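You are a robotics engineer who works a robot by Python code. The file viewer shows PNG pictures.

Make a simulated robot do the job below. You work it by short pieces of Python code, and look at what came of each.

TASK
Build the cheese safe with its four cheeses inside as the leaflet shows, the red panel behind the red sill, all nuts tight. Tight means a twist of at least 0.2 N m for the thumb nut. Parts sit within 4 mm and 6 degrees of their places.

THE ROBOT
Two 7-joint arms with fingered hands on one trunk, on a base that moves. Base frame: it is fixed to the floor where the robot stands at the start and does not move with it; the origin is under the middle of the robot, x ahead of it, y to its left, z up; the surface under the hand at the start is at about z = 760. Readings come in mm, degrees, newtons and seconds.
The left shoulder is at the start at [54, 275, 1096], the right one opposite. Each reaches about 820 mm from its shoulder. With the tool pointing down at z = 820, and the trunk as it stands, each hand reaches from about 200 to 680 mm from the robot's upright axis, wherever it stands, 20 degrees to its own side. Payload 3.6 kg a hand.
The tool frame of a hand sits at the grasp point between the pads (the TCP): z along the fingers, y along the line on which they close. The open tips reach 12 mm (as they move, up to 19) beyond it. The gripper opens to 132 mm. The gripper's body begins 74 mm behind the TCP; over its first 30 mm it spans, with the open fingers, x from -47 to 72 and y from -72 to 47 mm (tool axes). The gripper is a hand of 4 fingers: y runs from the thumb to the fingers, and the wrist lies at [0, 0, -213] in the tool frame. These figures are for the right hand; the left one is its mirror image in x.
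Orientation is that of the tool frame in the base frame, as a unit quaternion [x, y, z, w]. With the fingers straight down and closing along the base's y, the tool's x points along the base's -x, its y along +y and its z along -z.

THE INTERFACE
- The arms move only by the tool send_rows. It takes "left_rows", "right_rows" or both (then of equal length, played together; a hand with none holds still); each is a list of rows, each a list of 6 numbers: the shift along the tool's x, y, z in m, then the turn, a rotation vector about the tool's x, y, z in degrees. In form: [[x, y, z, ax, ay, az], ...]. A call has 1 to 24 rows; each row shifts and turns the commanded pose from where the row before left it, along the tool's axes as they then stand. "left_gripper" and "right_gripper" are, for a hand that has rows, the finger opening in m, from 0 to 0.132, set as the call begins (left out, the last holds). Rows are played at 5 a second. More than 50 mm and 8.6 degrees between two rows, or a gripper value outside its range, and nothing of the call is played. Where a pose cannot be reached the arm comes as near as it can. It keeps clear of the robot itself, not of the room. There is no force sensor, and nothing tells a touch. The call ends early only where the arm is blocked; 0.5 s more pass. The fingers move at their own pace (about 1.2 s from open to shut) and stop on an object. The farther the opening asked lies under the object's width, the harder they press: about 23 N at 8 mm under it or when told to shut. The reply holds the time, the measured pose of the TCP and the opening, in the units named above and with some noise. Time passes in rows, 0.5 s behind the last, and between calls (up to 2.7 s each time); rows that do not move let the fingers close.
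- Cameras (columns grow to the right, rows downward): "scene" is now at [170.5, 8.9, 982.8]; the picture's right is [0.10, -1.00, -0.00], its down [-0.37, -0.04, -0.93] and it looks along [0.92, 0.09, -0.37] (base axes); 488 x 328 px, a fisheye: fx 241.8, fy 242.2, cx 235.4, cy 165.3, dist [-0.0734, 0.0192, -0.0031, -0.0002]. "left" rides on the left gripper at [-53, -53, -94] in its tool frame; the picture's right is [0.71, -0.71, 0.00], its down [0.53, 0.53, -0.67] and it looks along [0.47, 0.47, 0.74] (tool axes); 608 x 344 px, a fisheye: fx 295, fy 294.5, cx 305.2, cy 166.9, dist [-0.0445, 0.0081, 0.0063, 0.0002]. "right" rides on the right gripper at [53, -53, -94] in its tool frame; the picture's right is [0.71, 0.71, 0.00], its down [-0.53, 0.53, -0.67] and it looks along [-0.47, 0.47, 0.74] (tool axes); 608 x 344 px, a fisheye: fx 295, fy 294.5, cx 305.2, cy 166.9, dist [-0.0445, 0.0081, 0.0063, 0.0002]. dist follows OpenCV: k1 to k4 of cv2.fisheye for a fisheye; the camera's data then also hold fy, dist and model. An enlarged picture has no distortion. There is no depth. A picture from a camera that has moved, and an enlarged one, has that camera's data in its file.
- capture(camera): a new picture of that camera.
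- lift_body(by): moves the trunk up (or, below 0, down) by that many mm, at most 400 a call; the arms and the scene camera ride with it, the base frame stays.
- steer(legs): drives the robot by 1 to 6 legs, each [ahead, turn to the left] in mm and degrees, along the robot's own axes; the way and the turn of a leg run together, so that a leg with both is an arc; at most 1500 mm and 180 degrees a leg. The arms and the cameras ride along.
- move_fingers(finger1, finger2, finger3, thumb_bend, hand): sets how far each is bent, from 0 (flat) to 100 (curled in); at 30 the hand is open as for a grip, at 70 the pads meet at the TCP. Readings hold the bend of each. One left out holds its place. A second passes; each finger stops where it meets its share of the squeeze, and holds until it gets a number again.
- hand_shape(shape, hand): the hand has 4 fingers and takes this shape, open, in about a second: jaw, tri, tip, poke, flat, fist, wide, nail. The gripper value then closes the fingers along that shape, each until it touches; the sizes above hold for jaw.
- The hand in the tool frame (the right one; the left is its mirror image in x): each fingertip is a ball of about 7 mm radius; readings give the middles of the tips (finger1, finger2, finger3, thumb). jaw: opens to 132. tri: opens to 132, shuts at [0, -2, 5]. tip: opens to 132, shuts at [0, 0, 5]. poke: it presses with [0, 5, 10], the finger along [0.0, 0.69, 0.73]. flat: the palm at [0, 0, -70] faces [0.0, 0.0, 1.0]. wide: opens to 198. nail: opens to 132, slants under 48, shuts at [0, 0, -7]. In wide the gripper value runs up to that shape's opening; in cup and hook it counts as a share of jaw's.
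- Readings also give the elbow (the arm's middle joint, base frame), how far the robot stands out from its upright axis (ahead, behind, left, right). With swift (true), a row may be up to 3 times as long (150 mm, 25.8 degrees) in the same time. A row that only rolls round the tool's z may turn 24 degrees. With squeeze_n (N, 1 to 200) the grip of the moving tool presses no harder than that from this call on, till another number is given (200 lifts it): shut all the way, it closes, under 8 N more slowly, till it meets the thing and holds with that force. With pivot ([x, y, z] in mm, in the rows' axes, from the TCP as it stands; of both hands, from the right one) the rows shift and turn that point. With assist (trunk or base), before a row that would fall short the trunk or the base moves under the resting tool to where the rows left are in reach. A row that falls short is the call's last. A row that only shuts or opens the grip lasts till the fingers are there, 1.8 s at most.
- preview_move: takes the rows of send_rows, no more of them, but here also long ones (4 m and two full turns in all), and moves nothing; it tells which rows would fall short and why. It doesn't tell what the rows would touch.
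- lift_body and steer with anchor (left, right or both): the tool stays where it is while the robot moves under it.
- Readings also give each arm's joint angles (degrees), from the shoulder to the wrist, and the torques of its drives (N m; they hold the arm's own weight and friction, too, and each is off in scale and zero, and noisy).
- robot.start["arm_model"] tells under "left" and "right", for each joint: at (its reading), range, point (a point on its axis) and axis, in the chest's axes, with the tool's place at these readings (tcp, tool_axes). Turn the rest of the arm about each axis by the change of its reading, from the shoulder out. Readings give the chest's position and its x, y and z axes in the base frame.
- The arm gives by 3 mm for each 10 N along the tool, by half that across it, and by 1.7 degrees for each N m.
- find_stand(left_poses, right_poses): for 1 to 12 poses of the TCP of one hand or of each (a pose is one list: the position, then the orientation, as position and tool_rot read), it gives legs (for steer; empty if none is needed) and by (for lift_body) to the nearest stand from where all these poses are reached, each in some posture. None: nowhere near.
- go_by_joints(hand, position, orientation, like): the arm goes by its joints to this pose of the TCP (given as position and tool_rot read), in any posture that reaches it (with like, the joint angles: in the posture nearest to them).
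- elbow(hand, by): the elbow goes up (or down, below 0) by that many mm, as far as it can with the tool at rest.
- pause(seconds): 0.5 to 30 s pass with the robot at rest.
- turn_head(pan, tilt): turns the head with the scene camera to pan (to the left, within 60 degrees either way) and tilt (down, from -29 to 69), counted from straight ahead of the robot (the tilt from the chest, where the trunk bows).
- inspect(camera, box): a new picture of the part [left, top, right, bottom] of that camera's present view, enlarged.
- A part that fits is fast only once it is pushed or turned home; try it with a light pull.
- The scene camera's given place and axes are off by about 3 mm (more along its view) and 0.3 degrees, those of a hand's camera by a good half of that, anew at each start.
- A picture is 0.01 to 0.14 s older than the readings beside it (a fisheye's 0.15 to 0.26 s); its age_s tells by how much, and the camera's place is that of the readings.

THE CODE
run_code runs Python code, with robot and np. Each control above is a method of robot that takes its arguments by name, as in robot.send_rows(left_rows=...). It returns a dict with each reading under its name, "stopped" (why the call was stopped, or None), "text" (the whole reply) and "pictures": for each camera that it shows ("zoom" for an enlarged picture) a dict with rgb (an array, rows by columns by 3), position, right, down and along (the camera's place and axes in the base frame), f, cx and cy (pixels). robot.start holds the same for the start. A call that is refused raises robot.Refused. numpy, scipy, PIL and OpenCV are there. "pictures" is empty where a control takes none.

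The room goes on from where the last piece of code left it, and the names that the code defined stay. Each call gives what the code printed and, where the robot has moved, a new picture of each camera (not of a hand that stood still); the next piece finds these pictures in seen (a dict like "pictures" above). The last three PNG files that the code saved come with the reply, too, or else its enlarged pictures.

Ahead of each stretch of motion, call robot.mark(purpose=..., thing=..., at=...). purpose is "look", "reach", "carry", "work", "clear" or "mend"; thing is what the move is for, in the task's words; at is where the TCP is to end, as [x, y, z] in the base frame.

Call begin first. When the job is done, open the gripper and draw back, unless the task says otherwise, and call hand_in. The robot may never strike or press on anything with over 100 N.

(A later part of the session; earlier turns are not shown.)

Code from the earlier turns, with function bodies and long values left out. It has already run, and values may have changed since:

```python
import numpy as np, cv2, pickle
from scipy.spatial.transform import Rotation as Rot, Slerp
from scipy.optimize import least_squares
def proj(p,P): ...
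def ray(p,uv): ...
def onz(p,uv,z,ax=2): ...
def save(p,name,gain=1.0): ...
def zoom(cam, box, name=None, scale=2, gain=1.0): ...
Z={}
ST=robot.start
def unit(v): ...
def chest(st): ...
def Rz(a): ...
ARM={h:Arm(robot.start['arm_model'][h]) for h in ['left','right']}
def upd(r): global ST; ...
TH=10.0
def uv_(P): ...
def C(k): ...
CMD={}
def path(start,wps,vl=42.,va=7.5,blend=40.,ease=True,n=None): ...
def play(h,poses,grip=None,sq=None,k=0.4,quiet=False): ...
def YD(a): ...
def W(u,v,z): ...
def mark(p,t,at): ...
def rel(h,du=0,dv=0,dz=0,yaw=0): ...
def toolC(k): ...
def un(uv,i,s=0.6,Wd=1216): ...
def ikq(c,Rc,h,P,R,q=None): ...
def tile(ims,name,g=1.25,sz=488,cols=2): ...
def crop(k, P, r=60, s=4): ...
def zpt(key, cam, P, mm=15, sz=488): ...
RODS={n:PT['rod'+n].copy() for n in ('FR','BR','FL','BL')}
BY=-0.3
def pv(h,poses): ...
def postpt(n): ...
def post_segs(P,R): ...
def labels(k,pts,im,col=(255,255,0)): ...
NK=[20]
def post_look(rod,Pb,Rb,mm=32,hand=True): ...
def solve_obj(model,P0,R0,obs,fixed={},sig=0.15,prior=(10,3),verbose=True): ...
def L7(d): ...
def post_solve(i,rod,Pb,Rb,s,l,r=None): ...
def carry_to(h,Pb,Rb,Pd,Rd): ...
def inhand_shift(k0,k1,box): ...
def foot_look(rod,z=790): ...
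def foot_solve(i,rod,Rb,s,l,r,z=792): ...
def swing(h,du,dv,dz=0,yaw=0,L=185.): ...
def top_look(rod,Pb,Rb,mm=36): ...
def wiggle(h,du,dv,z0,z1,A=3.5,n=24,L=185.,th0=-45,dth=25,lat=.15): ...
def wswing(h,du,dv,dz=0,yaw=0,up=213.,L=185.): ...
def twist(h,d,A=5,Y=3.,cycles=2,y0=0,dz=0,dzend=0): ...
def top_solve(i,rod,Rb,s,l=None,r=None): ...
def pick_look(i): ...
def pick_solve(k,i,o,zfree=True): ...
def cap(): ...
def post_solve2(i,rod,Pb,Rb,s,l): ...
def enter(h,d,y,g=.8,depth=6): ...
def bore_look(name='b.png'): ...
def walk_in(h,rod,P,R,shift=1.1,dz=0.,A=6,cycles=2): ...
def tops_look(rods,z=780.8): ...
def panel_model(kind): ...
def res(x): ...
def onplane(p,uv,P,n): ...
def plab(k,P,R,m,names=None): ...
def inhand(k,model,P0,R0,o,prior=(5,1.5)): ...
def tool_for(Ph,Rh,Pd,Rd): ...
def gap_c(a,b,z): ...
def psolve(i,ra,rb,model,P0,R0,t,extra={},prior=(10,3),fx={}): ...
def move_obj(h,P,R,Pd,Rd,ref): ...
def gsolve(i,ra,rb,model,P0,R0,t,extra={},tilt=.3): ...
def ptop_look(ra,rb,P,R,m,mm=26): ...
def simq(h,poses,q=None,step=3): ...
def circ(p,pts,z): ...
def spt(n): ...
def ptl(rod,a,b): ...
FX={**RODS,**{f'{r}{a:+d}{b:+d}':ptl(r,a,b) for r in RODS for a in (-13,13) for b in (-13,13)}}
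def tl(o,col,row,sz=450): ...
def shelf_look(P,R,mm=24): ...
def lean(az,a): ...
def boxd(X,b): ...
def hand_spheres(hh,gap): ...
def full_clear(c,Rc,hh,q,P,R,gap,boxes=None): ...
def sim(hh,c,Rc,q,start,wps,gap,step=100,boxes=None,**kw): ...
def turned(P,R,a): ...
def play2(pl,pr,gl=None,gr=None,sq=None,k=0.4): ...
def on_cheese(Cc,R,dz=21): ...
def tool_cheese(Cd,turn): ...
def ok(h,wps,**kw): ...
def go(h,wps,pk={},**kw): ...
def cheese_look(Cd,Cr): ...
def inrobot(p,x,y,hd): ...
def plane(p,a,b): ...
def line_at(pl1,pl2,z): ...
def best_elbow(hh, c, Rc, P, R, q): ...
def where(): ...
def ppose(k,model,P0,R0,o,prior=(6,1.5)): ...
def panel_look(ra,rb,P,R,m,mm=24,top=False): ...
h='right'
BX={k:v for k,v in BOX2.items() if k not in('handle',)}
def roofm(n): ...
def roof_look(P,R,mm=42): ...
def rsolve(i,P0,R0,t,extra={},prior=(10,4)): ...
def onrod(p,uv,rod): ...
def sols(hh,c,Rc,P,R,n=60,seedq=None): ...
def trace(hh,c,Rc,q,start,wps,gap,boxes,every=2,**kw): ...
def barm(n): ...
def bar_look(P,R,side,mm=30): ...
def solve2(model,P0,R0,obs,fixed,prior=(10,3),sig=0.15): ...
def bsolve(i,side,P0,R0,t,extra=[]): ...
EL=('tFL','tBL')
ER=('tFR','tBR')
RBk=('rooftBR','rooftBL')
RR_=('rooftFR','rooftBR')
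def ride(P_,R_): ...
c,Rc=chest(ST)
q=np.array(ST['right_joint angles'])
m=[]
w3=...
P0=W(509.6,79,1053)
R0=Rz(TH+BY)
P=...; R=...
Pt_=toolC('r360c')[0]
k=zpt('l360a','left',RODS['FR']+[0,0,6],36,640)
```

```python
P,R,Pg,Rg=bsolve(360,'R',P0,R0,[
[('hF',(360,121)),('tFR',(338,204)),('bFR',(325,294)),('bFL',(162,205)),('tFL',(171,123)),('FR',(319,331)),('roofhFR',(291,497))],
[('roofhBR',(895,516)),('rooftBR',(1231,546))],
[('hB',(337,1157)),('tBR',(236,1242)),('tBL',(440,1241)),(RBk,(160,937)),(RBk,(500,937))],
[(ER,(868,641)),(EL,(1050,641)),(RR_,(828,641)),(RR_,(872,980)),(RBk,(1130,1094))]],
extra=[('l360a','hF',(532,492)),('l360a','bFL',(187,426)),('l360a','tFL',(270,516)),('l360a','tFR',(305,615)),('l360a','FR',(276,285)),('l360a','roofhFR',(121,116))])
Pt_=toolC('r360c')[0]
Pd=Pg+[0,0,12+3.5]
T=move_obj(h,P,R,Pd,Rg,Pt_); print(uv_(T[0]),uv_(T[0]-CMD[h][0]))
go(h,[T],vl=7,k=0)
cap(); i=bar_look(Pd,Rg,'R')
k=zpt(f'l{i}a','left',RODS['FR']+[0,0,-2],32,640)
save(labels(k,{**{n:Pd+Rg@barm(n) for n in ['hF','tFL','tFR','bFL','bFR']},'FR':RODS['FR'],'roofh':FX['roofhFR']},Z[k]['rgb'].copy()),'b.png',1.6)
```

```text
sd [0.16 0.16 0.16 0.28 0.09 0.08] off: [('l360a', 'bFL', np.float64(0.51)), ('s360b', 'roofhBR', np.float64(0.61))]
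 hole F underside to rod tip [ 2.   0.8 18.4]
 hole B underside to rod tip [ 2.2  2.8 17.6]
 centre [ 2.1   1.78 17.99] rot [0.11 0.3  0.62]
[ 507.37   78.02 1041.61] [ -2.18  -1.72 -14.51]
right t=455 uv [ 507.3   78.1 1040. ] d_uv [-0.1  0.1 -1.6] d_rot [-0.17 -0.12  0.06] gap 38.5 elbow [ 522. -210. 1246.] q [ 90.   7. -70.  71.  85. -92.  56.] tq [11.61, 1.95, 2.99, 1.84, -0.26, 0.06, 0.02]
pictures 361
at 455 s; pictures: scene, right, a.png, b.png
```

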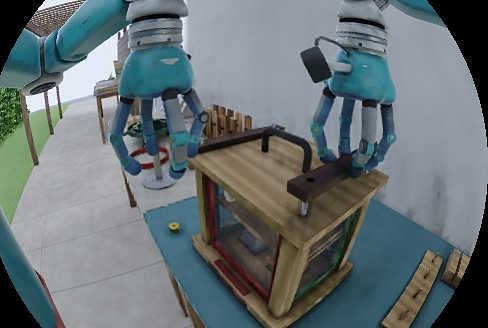

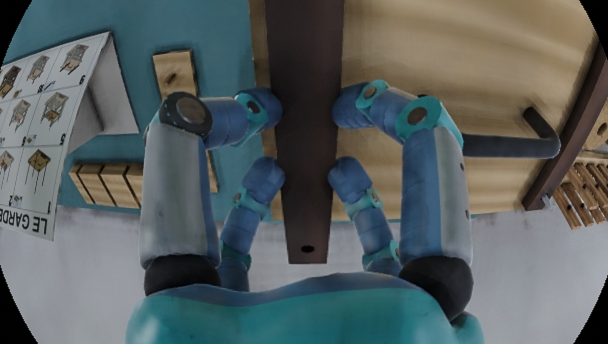

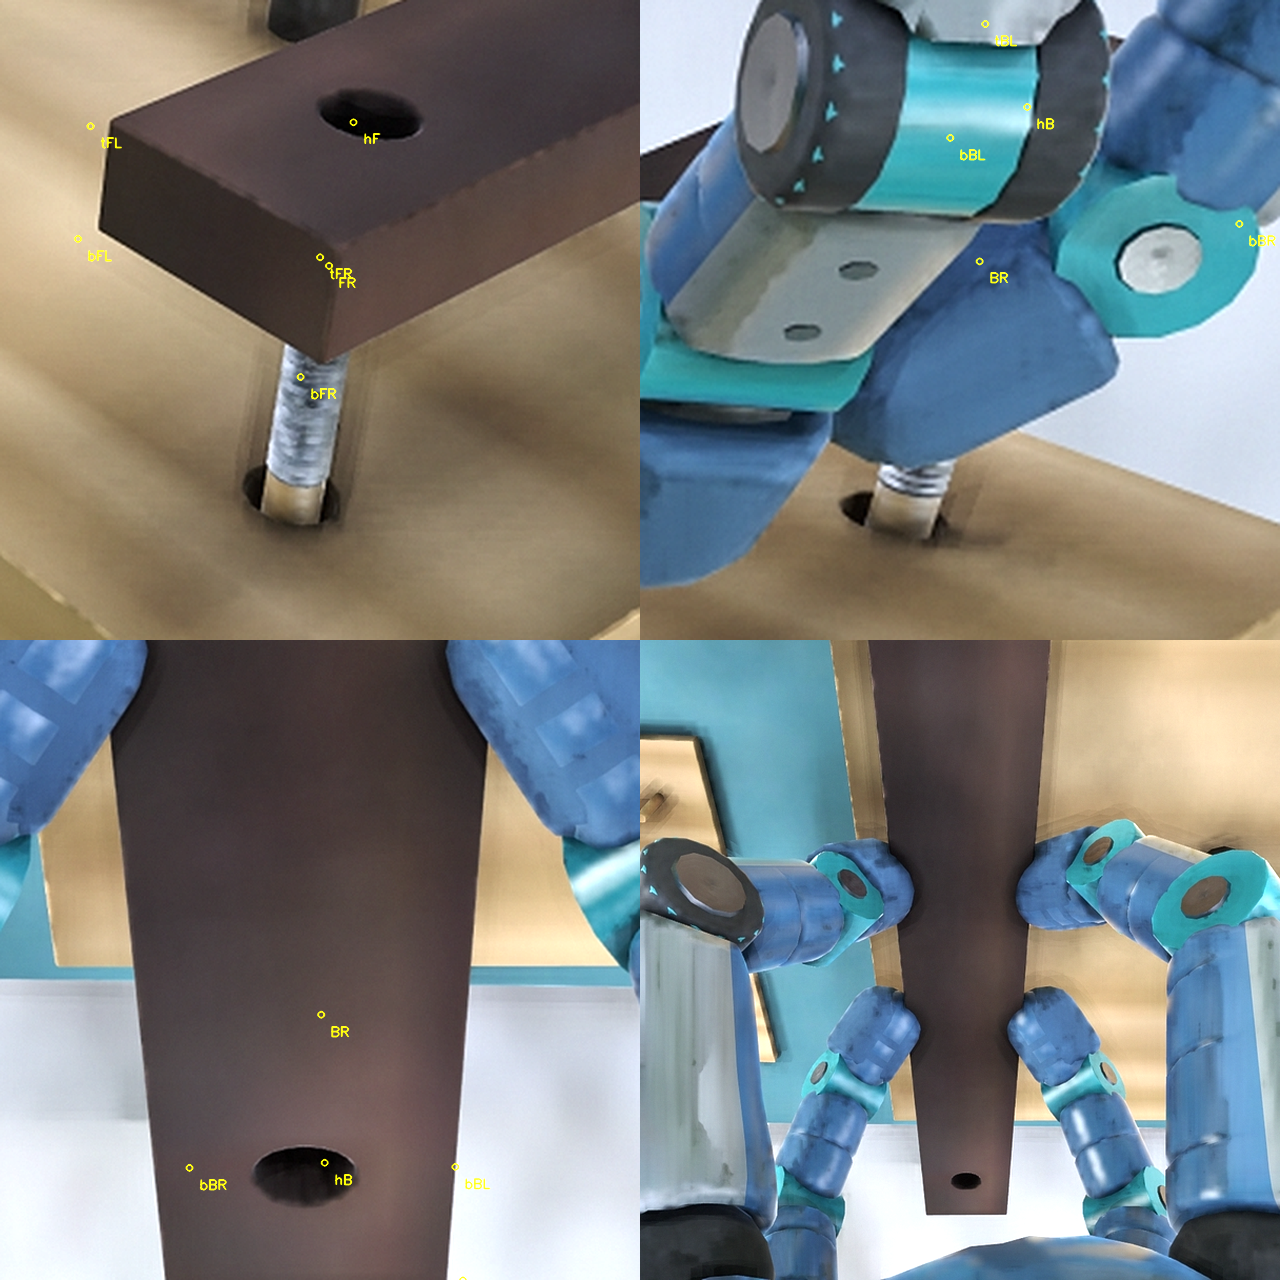

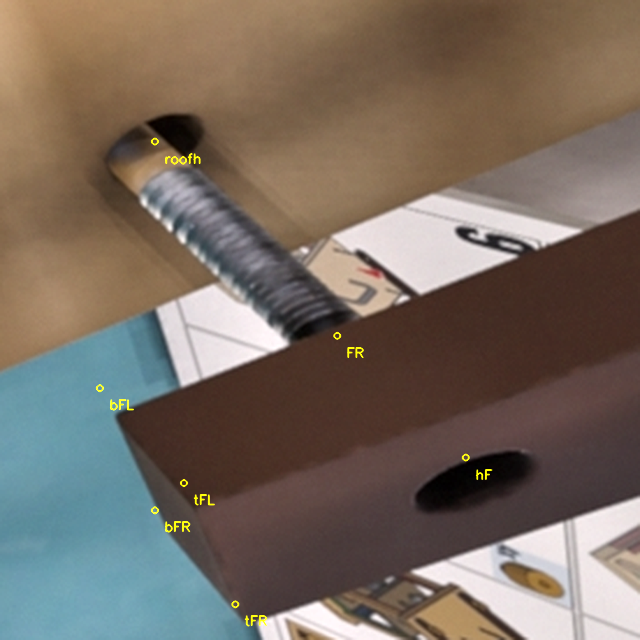

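```python
P,R,Pg,Rg=bsolve(361,'R',Pd,Rg,[
[('hF',(370,114)),('tFR',(344,245)),('bFR',(325,364)),('bFL',(98,229)),('tFL',(111,121)),('roofhFR',(292,496))],
[('roofhBR',(895,516))],
[('hB',(304,1176)),(ER,(165,1278)),(EL,(447,1278)),('rooftBR',(58,966)),(RBk,(560,967))],
[(ER,(868,641)),(EL,(1050,641)),(RR_,(831,641)),(RR_,(877,985)),(RBk,(1150,1121)),('tBR',(926,1214)),('tBL',(1006,1214))]],
extra=[('l361a','hF',(475,482)),('l361a','bFL',(115,415)),('l361a','tFL',(196,507)),('l361a','tFR',(252,622)),('l361a','roofhFR',(154,145))])
Pt_=toolC('r361c')[0]
```

```text
sd [0.19 0.14 0.17 0.3  0.09 0.06] off: [('l361a', 'tFR', np.float64(0.41)), ('s361a', 'hF', np.float64(0.46))]
 hole F underside to rod tip [-0.2 -1.7  5.4]
 hole B underside to rod tip [-0.  -0.7  5.5]
 centre [-0.1  -1.23  5.4 ] rot [-0.24 -0.04  0.27]
at 455 s; pictures: none, as the robot has not moved
```

```python
go(h,[rel(h,dv=1.3,dz=-2.5,yaw=-0.25),rel(h,dv=1.3,dz=-20,yaw=-0.25)],vl=4.5,k=0,blend=0)
Pd=Pg+[0,0,12-14.6]
cap(); i=bar_look(Pd,Rg,'R')
```

```text
right t=457 uv [ 506.2   79.3 1021.1] d_uv [-1.2 -0.  -0.5] d_rot [-0.06 -0.18 -0.27] gap 38.5 elbow [ 524. -209. 1235.] q [ 88.   6. -71.  71.  84. -91.  56.] tq [11.81, 2.17, 3.22, 1.92, -0.15, -0.04, -0.02]
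pictures 362
at 457 s; pictures: scene, right, a.png
```

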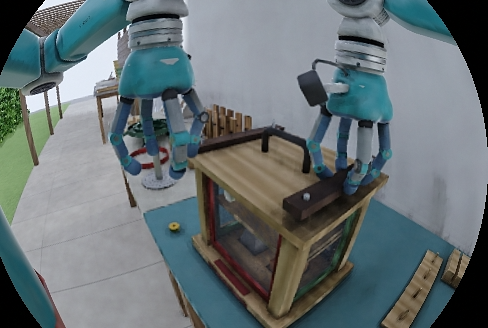

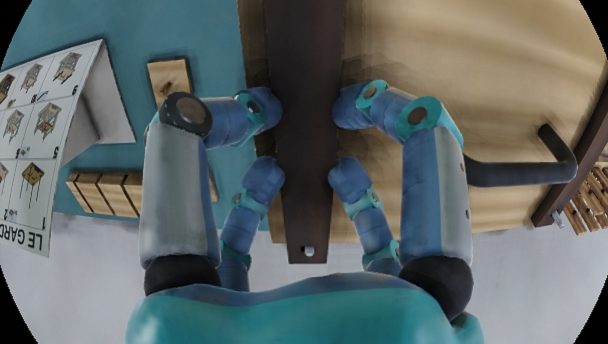

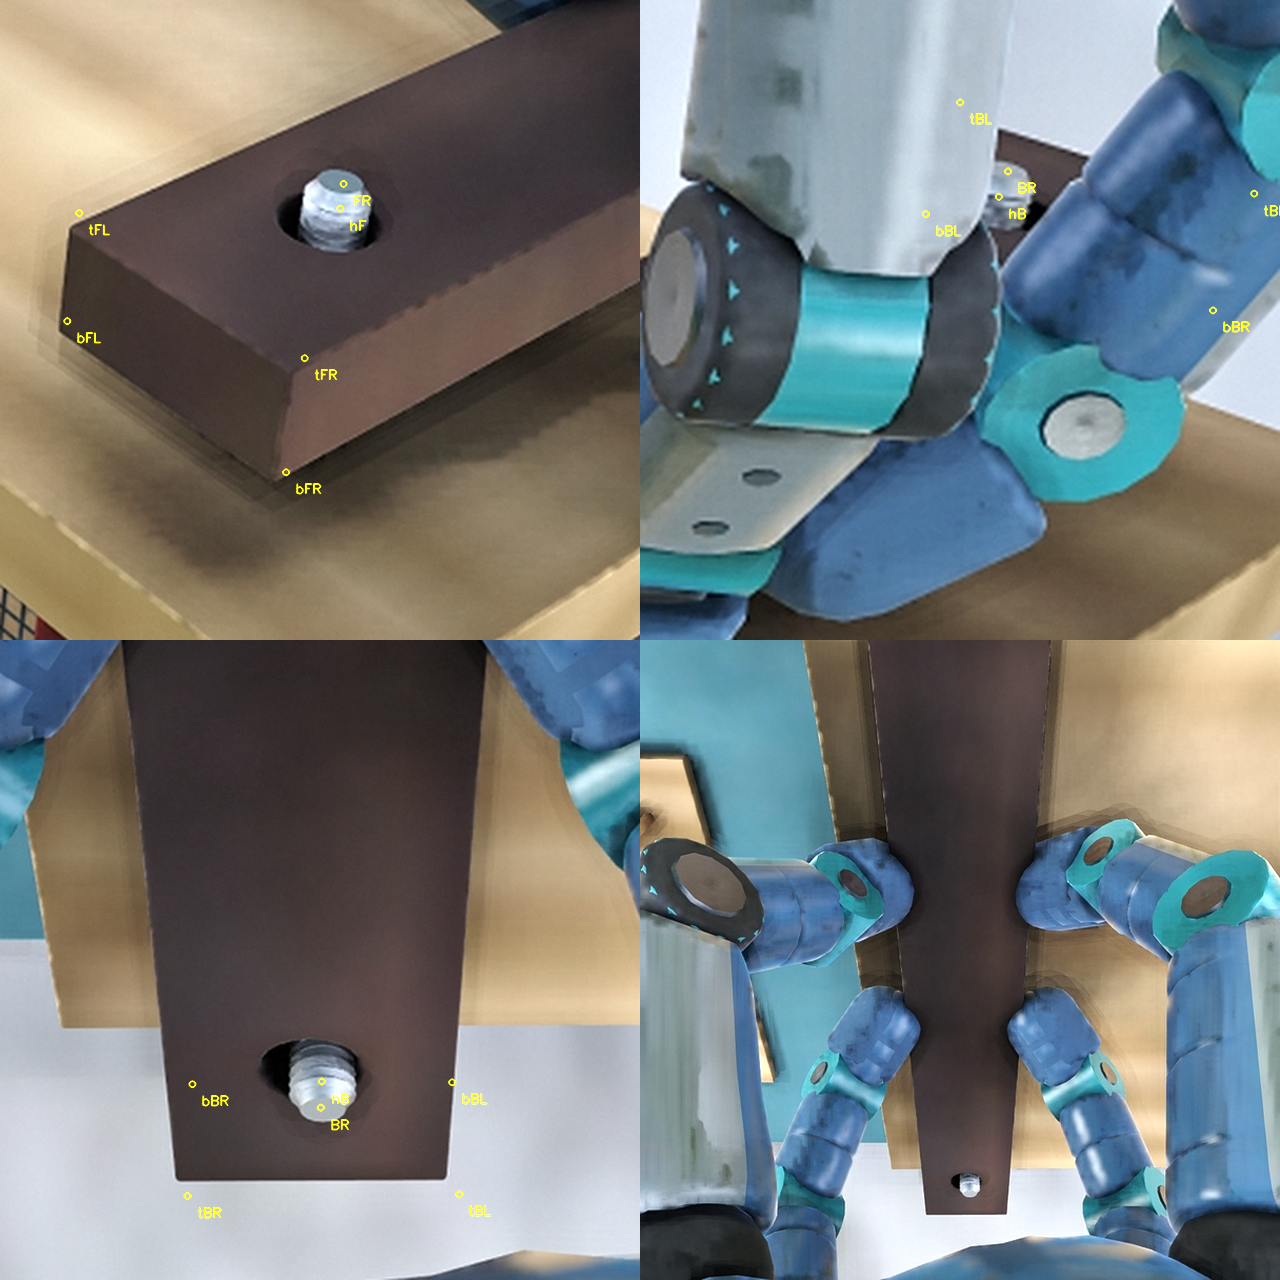

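```python
go(h,[rel(h,du=0.9,dv=0.6,dz=-13.5,yaw=0.2)],vl=5,k=0)
Pd=Pg+[0,0,12-28.3]
cap(); i=bar_look(Pd,Rg,'R')
```

```text
right t=458 uv [ 506.5   79.3 1008.3] d_uv [-1.8 -0.7  0.2] d_rot [-0.06  0.08  0.11] gap 38.5 elbow [ 522. -209. 1227.] q [ 87.   6. -72.  70.  83. -90.  55.] tq [10.96, 2.37, 2.64, 1.76, -0.2, -0.25, 0.0]
pictures 363
at 458 s; pictures: scene, right, a.png
```

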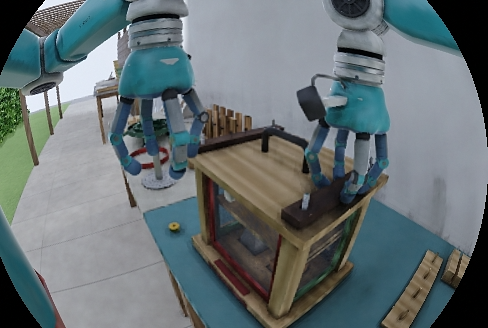

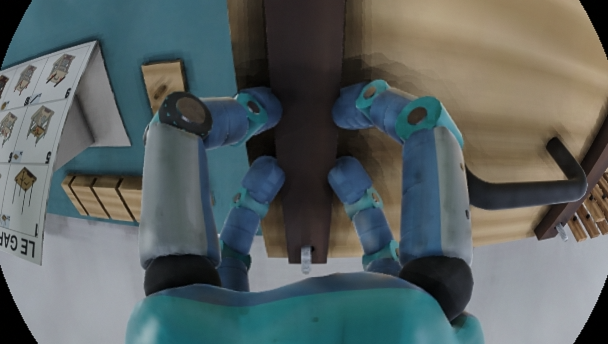

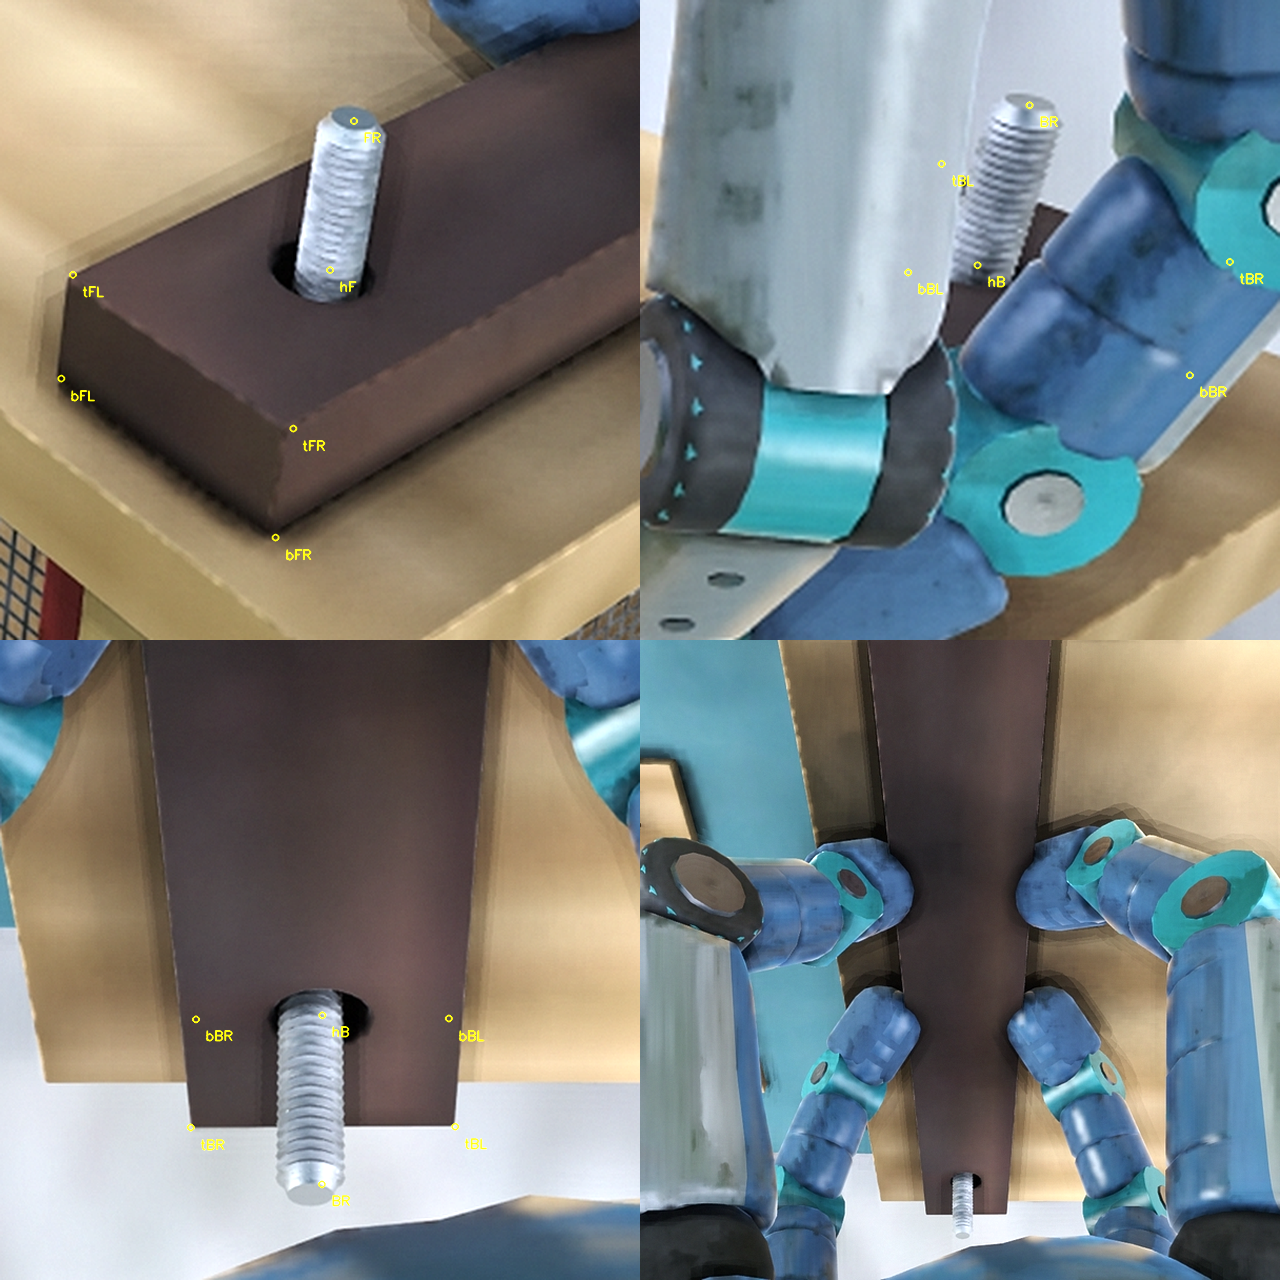

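```python
mark('clear','dark bar',CMD[h][0]+[0,0,60])
play(h,[rel(h,dz=1.0),rel(h,dz=2.5)],grip=56,k=0)
BX['barR']=([410,66,993],[610,92,1005]); BX['base']=([400,49,760],[620,329,786])
def yaw_of(R_): d=uv_(R_[:,1]); return np.degrees(np.arctan2(d[1],d[0]))-90
print('yaw check',yaw_of(YD(20)),yaw_of(CMD['left'][1]),yaw_of(CMD['right'][1]))
c,Rc=chest(ST); qr=np.array(ST['right_joint angles']); ql=np.array(ST['left_joint angles'])
Z['s390']=zoom('scene',[160,212,190,242],None,1); save(Z['s390'],'a.png',1.3)
wr=[(CMD[h][0]+[0,0,55],YD(-40)),(W(490,-60,1040),YD(-20)),(W(430,-200,900),YD(10)),(W(405,-350,850),YD(35)),(W(379,-488,825),YD(55))]
q1=trace('right',c,Rc,qr,CMD[h],wr+[(W(379,-490,776),YD(55))],50,BX,blend=60,every=3)
wr2=[(W(379,-488,825),YD(60)),(W(400,-350,850),YD(85)),(W(410,-200,900),YD(115)),(W(425,-60,1045),YD(150)),(W(429.8,79.5,1058),YD(182)),(W(429.8,79.5,1025),YD(182))]
q2=trace('right',c,Rc,q1,(W(379,-490,776),YD(55)),wr2,26,BX,blend=60,every=3)
```

```text
right t=459 uv [ 505.2   80.8 1008.6] d_uv [-3.1  0.9 -2. ] d_rot [-0.27 -0.07  0.11] gap 52.9 elbow [ 522. -209. 1227.] q [ 87.   6. -72.  70.  83. -90.  55.] tq [12.19, 1.75, 3.12, 1.86, -0.19, -0.03, 0.02]
yaw check 20.0 -267.0869813059729 -45.99957756576357
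0 [ 508   80 1033] e0 [ 89   6 -70  70  85 -92  52] [ 522 -209 1243] {'hand': (17, 'barR')}
3 [ 497   -4 1050] e0 [ 85  22 -68  95  87 -95  46] [ 561 -286 1246] {}
6 [ 472 -102  998] e0 [ 76  35 -72 119  81 -91  37] [ 574 -373 1214] {}
9 [ 438 -185  919] e0 [ 65  45 -83 133  66 -85  24] [ 561 -444 1174] {}
12 [ 415 -289  870] e0 [ 56  61 -95 143  49 -76   4] [ 527 -540 1177] {}
15 [ 395 -402  841] e0 [  80   67 -147  144   19  -49    5] [ 536 -542 1268] {}
18 [ 379 -489  794] e0 [  64   81 -145  134    6  -40  -17] [ 475 -620 1251] {}
19 [ 379 -490  776] e0 [  60   78 -143  131    5  -39  -15] [ 480 -615 1234] {}
0 [ 379 -489  798] e0 [  65   82 -146  135    6  -40  -20] [ 476 -619 1255] {}
3 [ 393 -396  842] e2 [  81   65 -147  144   19  -49  -27] [ 543 -531 1266] {}
6 [ 405 -282  873] e0 [ 101   34 -144  143   34  -42  -23] [ 570 -341 1320] {}
9 [ 412 -180  923] e0 [ 126   14 -139  134   56  -18  -40] [ 483 -217 1419] {}
12 [ 421  -96 1008] e0 [ 162  -10 -147  122   60   28  -45] [ 278 -138 1473] {}
15 [ 427   -5 1050] e0 [ 166  -15 -147  103   45   43  -43] [ 252 -128 1462] {}
18 [ 430   79 1042] e0 [ 157  -20 -147   80   34   51  -45] [ 279 -106 1422] {'hand': (16, 'rodFR')}
19 [ 430   80 1025] e0 [ 155  -21 -147   80   34   49  -45] [ 283 -102 1413] {'hand': (8, 'barR')}
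at 459 s; pictures: scene, right, a.png
```

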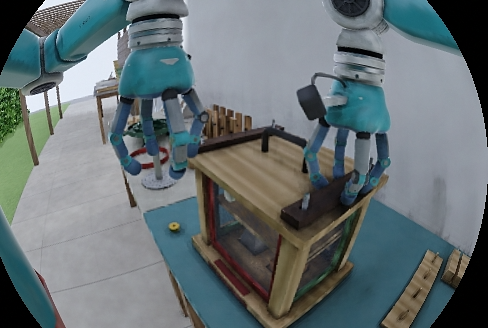

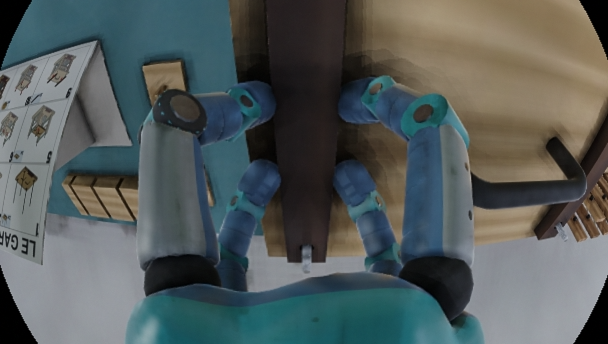

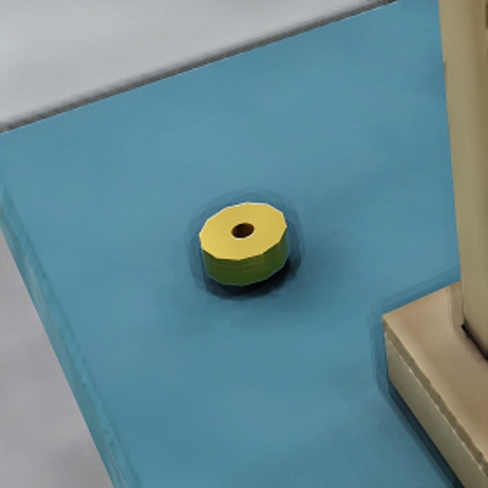

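```python
NL1=onz(C('s390'),(243,230),773.5); print('left nut',uv_(NL1))
wr=[(CMD[h][0]+[0,0,55],YD(-25)),(W(495,-20,1060),YD(20)),(W(470,-130,965),YD(45)),(W(435,-270,845),YD(35)),(W(405,-420,815),YD(25)),(W(380,-488,812),YD(22))]
q1=trace('right',c,Rc,qr,CMD[h],wr+[(W(379,-490,776),YD(22))],50,BX,blend=60,every=3,va=8.3)
wr2=[(W(380,-488,812),YD(22)),(W(405,-420,815),YD(22)),(W(435,-270,845),YD(25)),(W(460,-130,965),YD(45)),(W(445,-30,1055),YD(110)),(W(429.8,79.5,1058),YD(182)),(W(429.8,79.5,1025),YD(182))]
q2=trace('right',c,Rc,q1,(W(379,-490,776),YD(22)),wr2,26,BX,blend=60,every=3,va=8.3)
print('stroke'); q_=q2
for j in range(0,15):
    q_,e=ARM['right'].ik(Rc.T@(W(429.8,79.5,1029)-c),Rc.T@YD(182-23.5*j),q_,40,0)
    if j%4==0 or j==14: print(j,q_.round(),round(e,1))
```

```text
left nut [387.76 398.3  773.5 ]
0 [ 508   80 1022] e0 [ 89   6 -71  70  84 -91  50] [ 522 -209 1238] {'hand': (7, 'barR')}
3 [ 506   65 1059] e0 [ 91  10 -68  75  87 -94  28] [ 532 -223 1258] {'hand': (35, 'rhandle')}
6 [ 498    4 1059] e0 [ 87  21 -68  93  88 -95  11] [ 559 -278 1254] {}
9 [ 486  -61 1024] e0 [ 81  30 -70 110  85 -92  -6] [ 573 -337 1232] {}
12 [ 465 -151  947] e0 [ 69  42 -78 126  74 -86 -17] [ 569 -419 1192] {}
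15 [ 442 -242  870] e0 [ 56  54 -87 135  56 -79 -12] [ 536 -507 1156] {}
18 [ 419 -351  829] e0 [ 43  72 -93 140  41 -68 -12] [ 478 -604 1173] {}
21 [ 387 -469  812] e0 [ 30  91 -98 139  27 -49 -14] [ 407 -669 1237] {}
23 [ 379 -490  776] e0 [ 25  88 -99 132  22 -44 -11] [ 403 -670 1219] {}
0 [ 380 -489  797] e0 [ 27  92 -99 136  23 -45 -12] [ 400 -672 1236] {}
3 [ 411 -390  821] e0 [ 38  79 -93 140  36 -63  -9] [ 452 -633 1191] {}
6 [ 434 -272  852] e0 [ 50  58 -87 136  51 -78  -3] [ 517 -538 1147] {}
9 [ 452 -177  924] e0 [ 65  45 -80 130  68 -86 -10] [ 561 -443 1174] {}
12 [ 456 -123  971] e0 [ 74  37 -77 124  78 -88 -27] [ 573 -388 1205] {}
15 [ 452  -75 1014] e0 [ 81  31 -74 117  85 -90 -50] [ 573 -338 1236] {}
18 [ 447  -41 1039] e0 [ 86  25 -72 111  88 -91 -74] [ 567 -304 1253] {}
21 [ 441   -4 1053] e0 [  89   20  -71  103   90  -92 -100] [ 556 -269 1262] {}
24 [ 435   42 1056] e0 [  92   12  -71   92   90  -91 -127] [ 536 -229 1266] {'hand': (29, 'rodFR')}
27 [ 430   77 1048] e0 [  94    6  -72   82   89  -90 -154] [ 517 -199 1262] {'hand': (19, 'rodFR')}
29 [ 430   80 1025] e0 [  92    4  -74   81   88  -89 -159] [ 515 -197 1250] {'hand': (8, 'barR')}
stroke
0 [  92.    4.  -74.   81.   88.  -89. -159.] 0.0
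4 [ 91.   4. -73.  81.  86. -90. -65.] 0.0
8 [ 89.   4. -71.  81.  84. -92.  29.] 0.0
12 [ 86.   3. -68.  81.  81. -95. 122.] 0.0
14 [ 85.   2. -66.  81.  79. -97. 169.] 0.0
at 459 s; pictures: none, as the robot has not moved
```

```python
wl_=[(W(335,340,1030),YD(100)),(W(370,410,920),YD(110)),(W(387,399,825),YD(112))]
q1l=trace('left',c,Rc,ql,CMD['left'],wl_+[(W(387.8,398.3,776),YD(112))],50,BX,blend=60,every=2,va=8.3)
wl2=[(W(385,402,830),YD(112)),(W(410,425,980),YD(120)),(W(500,370,1062),YD(160)),(W(590.8,298.1,1058),YD(195)),(W(590.8,298.1,1025),YD(195))]
q2l=trace('left',c,Rc,q1l,(W(387.8,398.3,776),YD(112)),wl2,26,BX,blend=60,every=2,va=8.3)
q_=q2l
for j in range(0,15):
    q_,e=ARM['left'].ik(Rc.T@(W(590.8,298.1,1029)-c),Rc.T@YD(195-23.5*j),q_,40,0)
    if j%4==0 or j==14: print(j,q_.round(),round(e,1))
print(np.round(uv_(CMD['left'][1][:,2]),3))
```

```text
0 [ 332  239 1037] e0 [ 43  71 -35 137 -92 102  56] [ 135  443 1197] {}
2 [ 336  317 1027] e0 [ 34  81 -30 128 -93  95  43] [  81  452 1220] {'hand': (36, 'roof')}
4 [351 371 981] e0 [ 30  79 -32 117 -98  89  36] [  72  450 1205] {'hand': (30, 'roof')}
6 [371 403 909] e0 [  28   72  -37  104 -106   84   33] [  86  441 1165] {'hand': (34, 'roof'), 'body': (31, 'roof')}
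8 [385 400 828] e0 [  27   63  -43   93 -114   78   32] [ 106  423 1119] {'hand': (39, 'postFL'), 'body': (44, 'postFL'), 'wrist': (31, 'roof'), 'fore': (39, 'roof')}
10 [388 398 776] e0 [  26   57  -45   85 -118   73   30] [ 116  408 1092] {'hand': (23, 'base'), 'body': (41, 'postFL'), 'wrist': (30, 'roof'), 'fore': (20, 'roof')}
0 [387 400 799] e0 [  26   60  -44   89 -116   75   31] [ 111  415 1103] {'hand': (39, 'base'), 'body': (43, 'postFL'), 'wrist': (30, 'roof'), 'fore': (26, 'roof')}
2 [393 409 877] e0 [  30   66  -40   96 -110   83   35] [ 108  432 1141] {'body': (34, 'roof'), 'wrist': (40, 'roof')}
4 [408 418 951] e0 [  36   69  -36   97 -104   91   39] [ 119  440 1171] {}
6 [ 437  408 1002] e0 [  44   67  -35   95 -102   98   54] [ 151  437 1183] {}
8 [ 475  385 1038] e0 [  52   61  -36   90 -103  104   73] [ 196  424 1189] {}
10 [ 514  358 1057] e0 [  59   54  -37   84 -106  108   90] [ 240  403 1193] {}
12 [ 561  322 1059] e0 [  65   44  -39   75 -110  108  107] [ 287  369 1196] {'hand': (32, 'rodBL')}
14 [ 591  298 1042] e0 [  67   38  -41   67 -113  106  119] [ 313  342 1191] {'hand': (16, 'rodBL')}
15 [ 591  298 1025] e0 [  66   37  -41   67 -114  104  119] [ 311  341 1183] {'hand': (8, 'barL')}
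0 [  66.   37.  -41.   67. -114.  104.  119.] 0.0
4 [  69.   41.  -50.   67. -107.  100.   27.] 0.0
8 [  72.   43.  -56.   67. -102.   96.  -66.] 0.0
12 [  74.   44.  -60.   67.  -99.   94. -160.] 0.0
14 [ 113.   69. -122.   93.  -84.   61. -172.] 211.2
[-0. -0. -1.]
at 459 s; pictures: none, as the robot has not moved
```

```python
wl_=[(W(330,340,1035),YD(115)),(W(368,412,925),YD(135)),(W(387,399,815),YD(140))]
pr_=path(CMD['right'],wr,blend=60,va=8.3,vl=40); pl_=path(CMD['left'],wl_,blend=60,va=8.3,n=len(pr_))
print(len(pr_),len(pl_),ok('right',wr,blend=60,va=8.3,vl=40),ok('left',wl_,blend=60,va=8.3))
trace('left',c,Rc,ql,CMD['left'],wl_+[(W(387.8,398.3,776),YD(140))],50,BX,blend=60,every=3,va=8.3)
mark('reach','thumb nuts',W(379,-490,776))
play2(pl_,pr_,gl=50,gr=50,sq=12)
cap()
```

```text
24 24 True True
0 [ 331  237 1038] e0 [ 43  71 -35 138 -92 102  59] [ 136  443 1197] {}
3 [ 336  340 1019] e0 [ 31  82 -29 125 -93  93  55] [  69  452 1224] {'hand': (41, 'roof')}
6 [363 399 935] e0 [  28   75  -35  108 -104   86   58] [  79  445 1179] {'hand': (31, 'roof'), 'body': (43, 'roof')}
9 [385 400 821] e0 [  26   62  -42   92 -115   77   59] [ 106  420 1113] {'wrist': (31, 'roof'), 'fore': (35, 'roof')}
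11 [388 398 776] e0 [  26   57  -44   85 -118   73   57] [ 115  407 1090] {'hand': (34, 'base'), 'body': (43, 'postFL'), 'wrist': (30, 'roof'), 'fore': (20, 'roof')}
left t=465 uv [389.9 399.7 814.5] d_uv [ 2.9  0.7 -0.5] d_rot [ 0.05  0.1  -0.16] gap 49.7 elbow [ 116.  423. 1117.] q [  29.   62.  -47.   90. -114.   74.   60.] tq [11.34, 7.66, 5.37, 1.01, 0.21, 0.0, 0.19]
right t=465 uv [ 380.8 -486.9  811.3] d_uv [ 0.8  1.1 -0.7] d_rot [ 0.11  0.01 -0.06] gap 49.6 elbow [ 397. -673. 1249.] q [ 27.  94. -98. 138.  24. -45. -13.] tq [3.06, 6.19, 0.59, 4.3, -0.13, -0.04, -0.02]
at 465 s; pictures: scene, right, left
```

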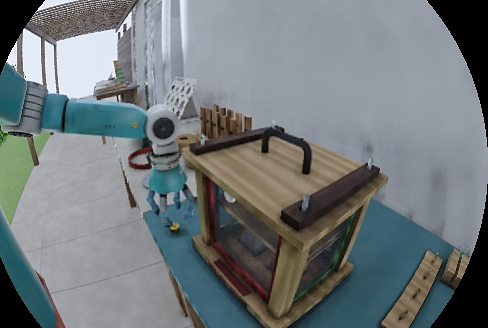

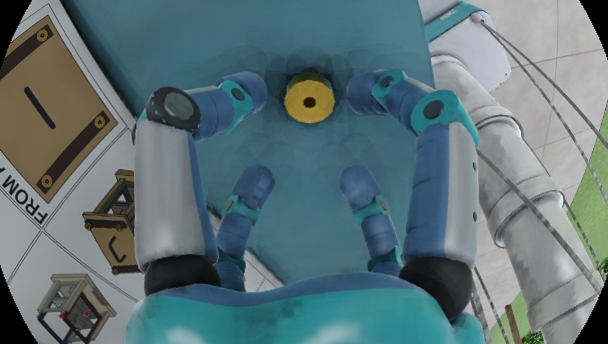

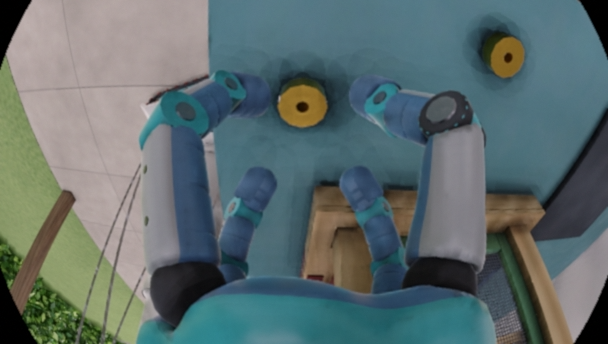

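```python
NR=13.0
def ymask(im):
    f=cv2.GaussianBlur(im.astype(np.float32),(0,0),1.0); y=f[...,0]-f[...,2]
    top=np.percentile(y[y>0.5*y.max()],50); return y,top
def nut_fit(k,P0,R0=None,tilt=0.3,dz=8,thr=.55,draw=True):
    """pose of the nut's top face from its yellow outline and its hole"""
    p=C(k); im=Z[k]['rgb']; y,top=ymask(im); m=(y>thr*top).astype(np.uint8)
    cs,hi=cv2.findContours(m,cv2.RETR_CCOMP,cv2.CHAIN_APPROX_NONE); j=max([a for a in range(len(cs)) if hi[0][a][3]<0],key=lambda a:cv2.contourArea(cs[a]))
    pts=cs[j][::4,0].astype(float); f=cv2.GaussianBlur(im.astype(np.float32),(0,0),1.0)[...,0]
    D=np.array([ray(p,uv) for uv in pts]); o=p['position']; R0=np.eye(3) if R0 is None else R0
    def un(x): return P0+x[:3],Rot.from_rotvec(np.radians([x[3],x[4],0])).as_matrix()@R0@Rz(x[5])
    def res(x):
        P_,R_=un(x); n=R_[:,2]; X=(o+D*(((P_-o)@n)/(D@n))[:,None]-P_)@R_
        a=np.degrees(np.arctan2(X[:,1],X[:,0]))%30-15; r=np.hypot(X[:,0],X[:,1])*np.cos(np.radians(a))-NR*np.cos(np.radians(15))
        return np.r_[r/0.06,x[2]/dz,x[3]/tilt*3,x[4]/tilt*3]
    c0=onz(p,pts.mean(0),P0[2])-P0
    best=min([least_squares(res,np.r_[c0,0,0,a0],loss='cauchy',f_scale=2) for a0 in (0,8,15,23)],key=lambda f:f.cost)
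    P_,R_=un(best.x); good=np.mean(np.abs(best.fun[:-3])*.06<.15)
    out=im.copy(); V=np.array([proj(p,P_+R_@[NR*np.cos(a),NR*np.sin(a),0])[0] for a in np.radians(np.arange(12)*30)])
    cv2.polylines(out,[np.round(V*16).astype(np.int32)],True,(255,0,0),1,cv2.LINE_AA,4)
    V=np.array([proj(p,P_+R_@[3.4*np.cos(a),3.4*np.sin(a),0])[0] for a in np.radians(np.arange(36)*10)])
    cv2.polylines(out,[np.round(V*16).astype(np.int32)],True,(255,0,0),1,cv2.LINE_AA,4)
    Pt,Rt=toolC(k); vy=yaw_of(R_)
    print(k,'top',uv_(P_).round(2),'from tool',uv_(P_-Pt).round(2),'tool frame',((P_-Pt)@Rt).round(2),'tilt',uv_(R_[:,2]).round(3)[:2],'flat vs finger',round((vy+15-yaw_of(Rt)+15)%30-15,1),'good',round(good,2))
    return P_,R_,out
NK[0]=400
kr=zpt('r400a','right',W(379,-490,772),19,640); kl=zpt('l400a','left',W(387.8,398.3,772),19,640)
Nr,Rnr,o1=nut_fit(kr,W(379,-490,773)); Nl,Rnl,o2=nut_fit(kl,W(387.8,398.3,773))
tile([o2,o1],'a.png',1.5,640,2)
```

```text
r400a top [ 378.35 -488.96  773.06] from tool [ -1.19  -0.67 -39.17] tool frame [ 1.4  -0.15 39.17] tilt [-0. -0.] flat vs finger 3.8 good 0.98
l400a top [388.37 396.91 772.05] from tool [ -3.08  -1.88 -40.55] tool frame [-1.05  3.47 40.55] tilt [-0.    0.01] flat vs finger -1.8 good 1.0
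at 465 s; pictures: a.png
```

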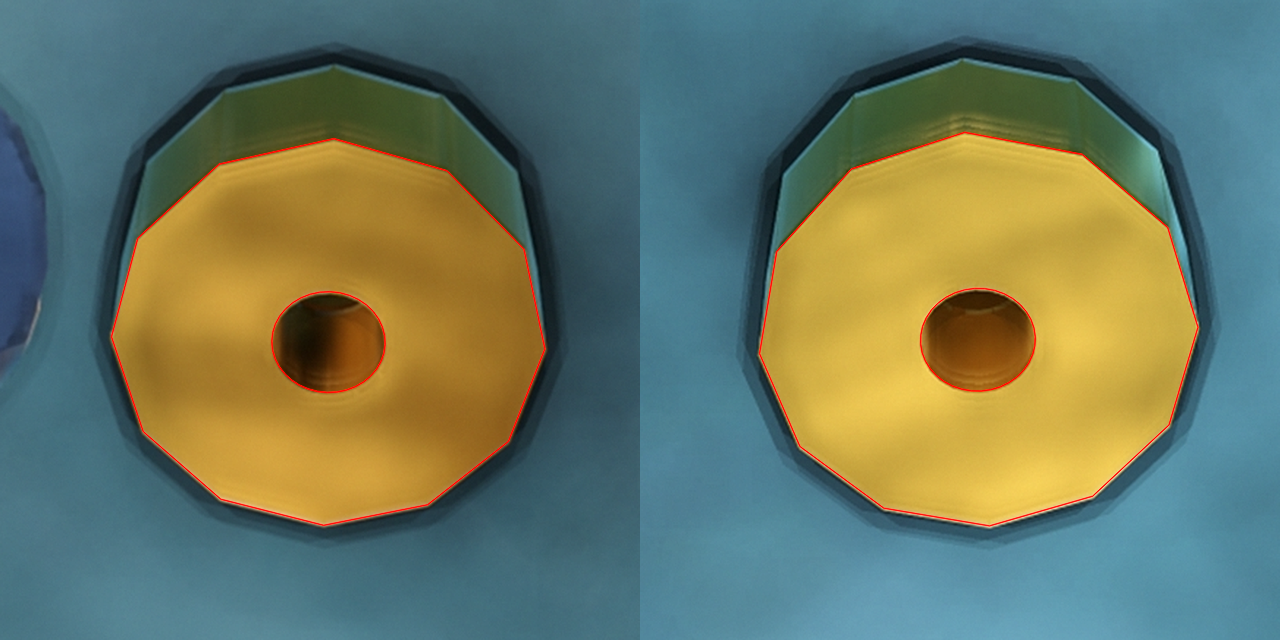

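```python
def both(wl,wr,gl=None,gr=None,sq=None,k=0,**kw):
    n=max(len(path(CMD['left'],wl,**kw)),len(path(CMD['right'],wr,**kw)))
    for hh,w in (('left',wl),('right',wr)):
        if not ok(hh,w,**{a:b for a,b in kw.items() if a in('blend',)}): raise RuntimeError('not in reach')
    play2(path(CMD['left'],wl,n=n,**kw),path(CMD['right'],wr,n=n,**kw),gl,gr,sq,k)
both([rel('left',-3.0,-1.9,-22,-1.8),rel('left',-3.0,-1.9,-37.3,-1.8)],[rel('right',-1.2,-.7,-22,3.8),rel('right',-1.2,-.7,-36.0,3.8)],gl=44,gr=44,vl=10,blend=8)
cap()
def nut_look(hh,P0,mm=30):
    NK[0]+=1; k=zpt(f'{hh[0]}{NK[0]}a',hh,P0,mm,640); return nut_fit(k,P0)
Nl,Rnl,o2=nut_look('left',Nl); Nr,Rnr,o1=nut_look('right',Nr)
k=zpt('s402a','scene',Nl,35,640)
tile([o2,o1,Z[k]['rgb']],'a.png',1.5,640,3)
```

```text
left t=467 uv [386.4 397.7 776.7] d_uv [ 1.3  0.4 -0.8] d_rot [-0.02  0.22 -0.07] gap 43.8 elbow [ 118.  410. 1098.] q [  28.   58.  -49.   85. -117.   70.   57.] tq [10.65, 7.4, 5.12, 1.37, 0.16, -0.01, 0.23]
right t=467 uv [ 377.3 -488.   773. ] d_uv [-1.8  0.2 -2.7] d_rot [-0.05 -0.01 -0.25] gap 45.0 elbow [ 406. -666. 1212.] q [  26.   87. -100.  131.   21.  -44.  -14.] tq [2.56, 6.33, 0.52, 4.37, -0.17, 0.0, 0.02]
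l401a top [388.4  396.85 770.47] from tool [-0.49 -0.46 -4.73] tool frame [-0.05  0.67  4.73] tilt [-0.  0.] flat vs finger 0.1 good 0.98
r402a top [ 378.59 -487.23  770.8 ] from tool [ 0.08  0.6  -2.84] tool frame [-0.33  0.51  2.84] tilt [-0.  0.] flat vs finger 0.1 good 0.99
at 467 s; pictures: scene, right, left, a.png
```

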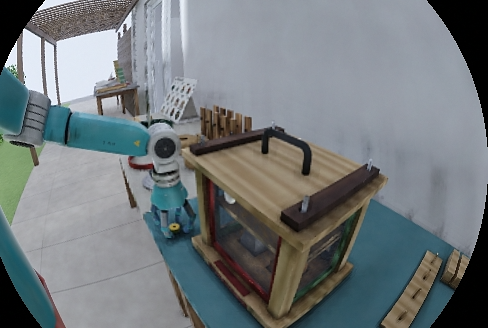

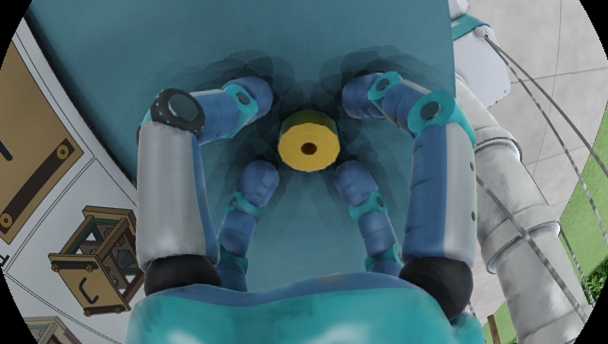

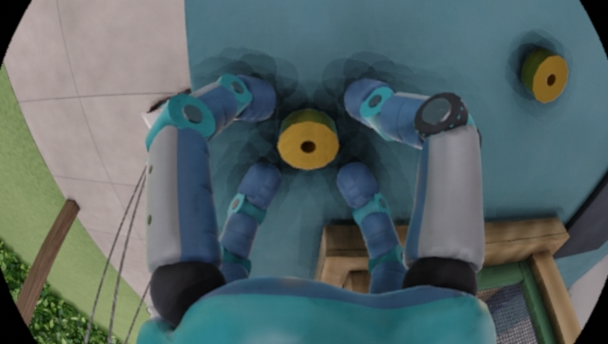

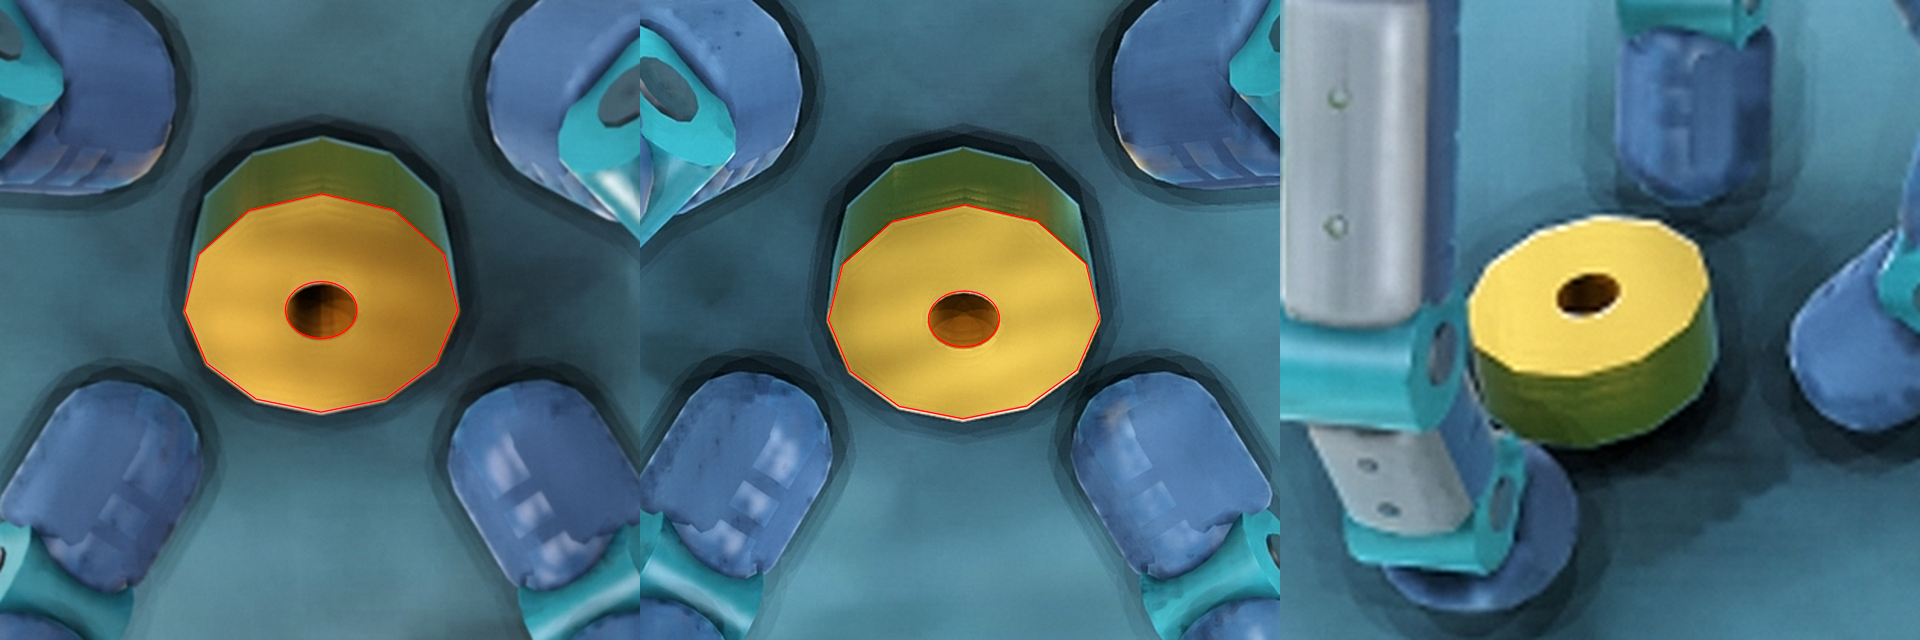

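```python
ims=[]
for hh,k in (('left','l401a'),('right','r402a')):
    k2=zpt(k[:-1]+'b',hh,toolC(k)[0],45,640); p=C(k2); Pt,Rt=toolC(k2); im=Z[k2]['rgb'].copy()
    for t in ST[hh+'_fingertips']:
        X=Pt+Rt@np.array(t); uv=proj(p,X)[0]; r=7/((X-p['position'])@p['along'])*p['f']
        cv2.circle(im,(int(uv[0]),int(uv[1])),int(r),(255,0,0),1,cv2.LINE_AA)
    ims.append(im); print(ST[hh+'_fingertips'])
p=C('s402a'); im=Z['s402a']['rgb'].copy(); Pt,Rt=toolC('l401a')
sh=onz(p,(1589-1280,294),Nl[2])-Nl; print('scene vs left',uv_(sh))
for t in ST['left_fingertips']:
    X=Pt+Rt@np.array(t)+sh; uv=proj(p,X)[0]; r=7/((X-p['position'])@p['along'])*p['f']; cv2.circle(im,(int(uv[0]),int(uv[1])),int(r),(255,0,0),1,cv2.LINE_AA)
for dz,rr in ((0,13),(-9,13),(-13,7)):
    V=np.array([proj(p,Nl+sh+Rnl@[rr*np.cos(a),rr*np.sin(a),dz])[0] for a in np.radians(np.arange(12)*30)]); cv2.polylines(im,[np.round(V*16).astype(np.int32)],True,(255,0,0),1,cv2.LINE_AA,4)
tile(ims+[im],'a.png',1.5,640,3)
```

```text
[[-29.7, 1.1, 4.6], [0.1, 28.6, 4.4], [28.1, 0.3, 5.9], [0.6, -29.3, 5.6]]
[[29.3, 0.3, 4.6], [-0.5, 28.3, 5.1], [-28.5, 0.1, 5.2], [0.1, -28.7, 4.4]]
scene vs left [0.46 4.81 0.  ]
at 467 s; pictures: a.png
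```

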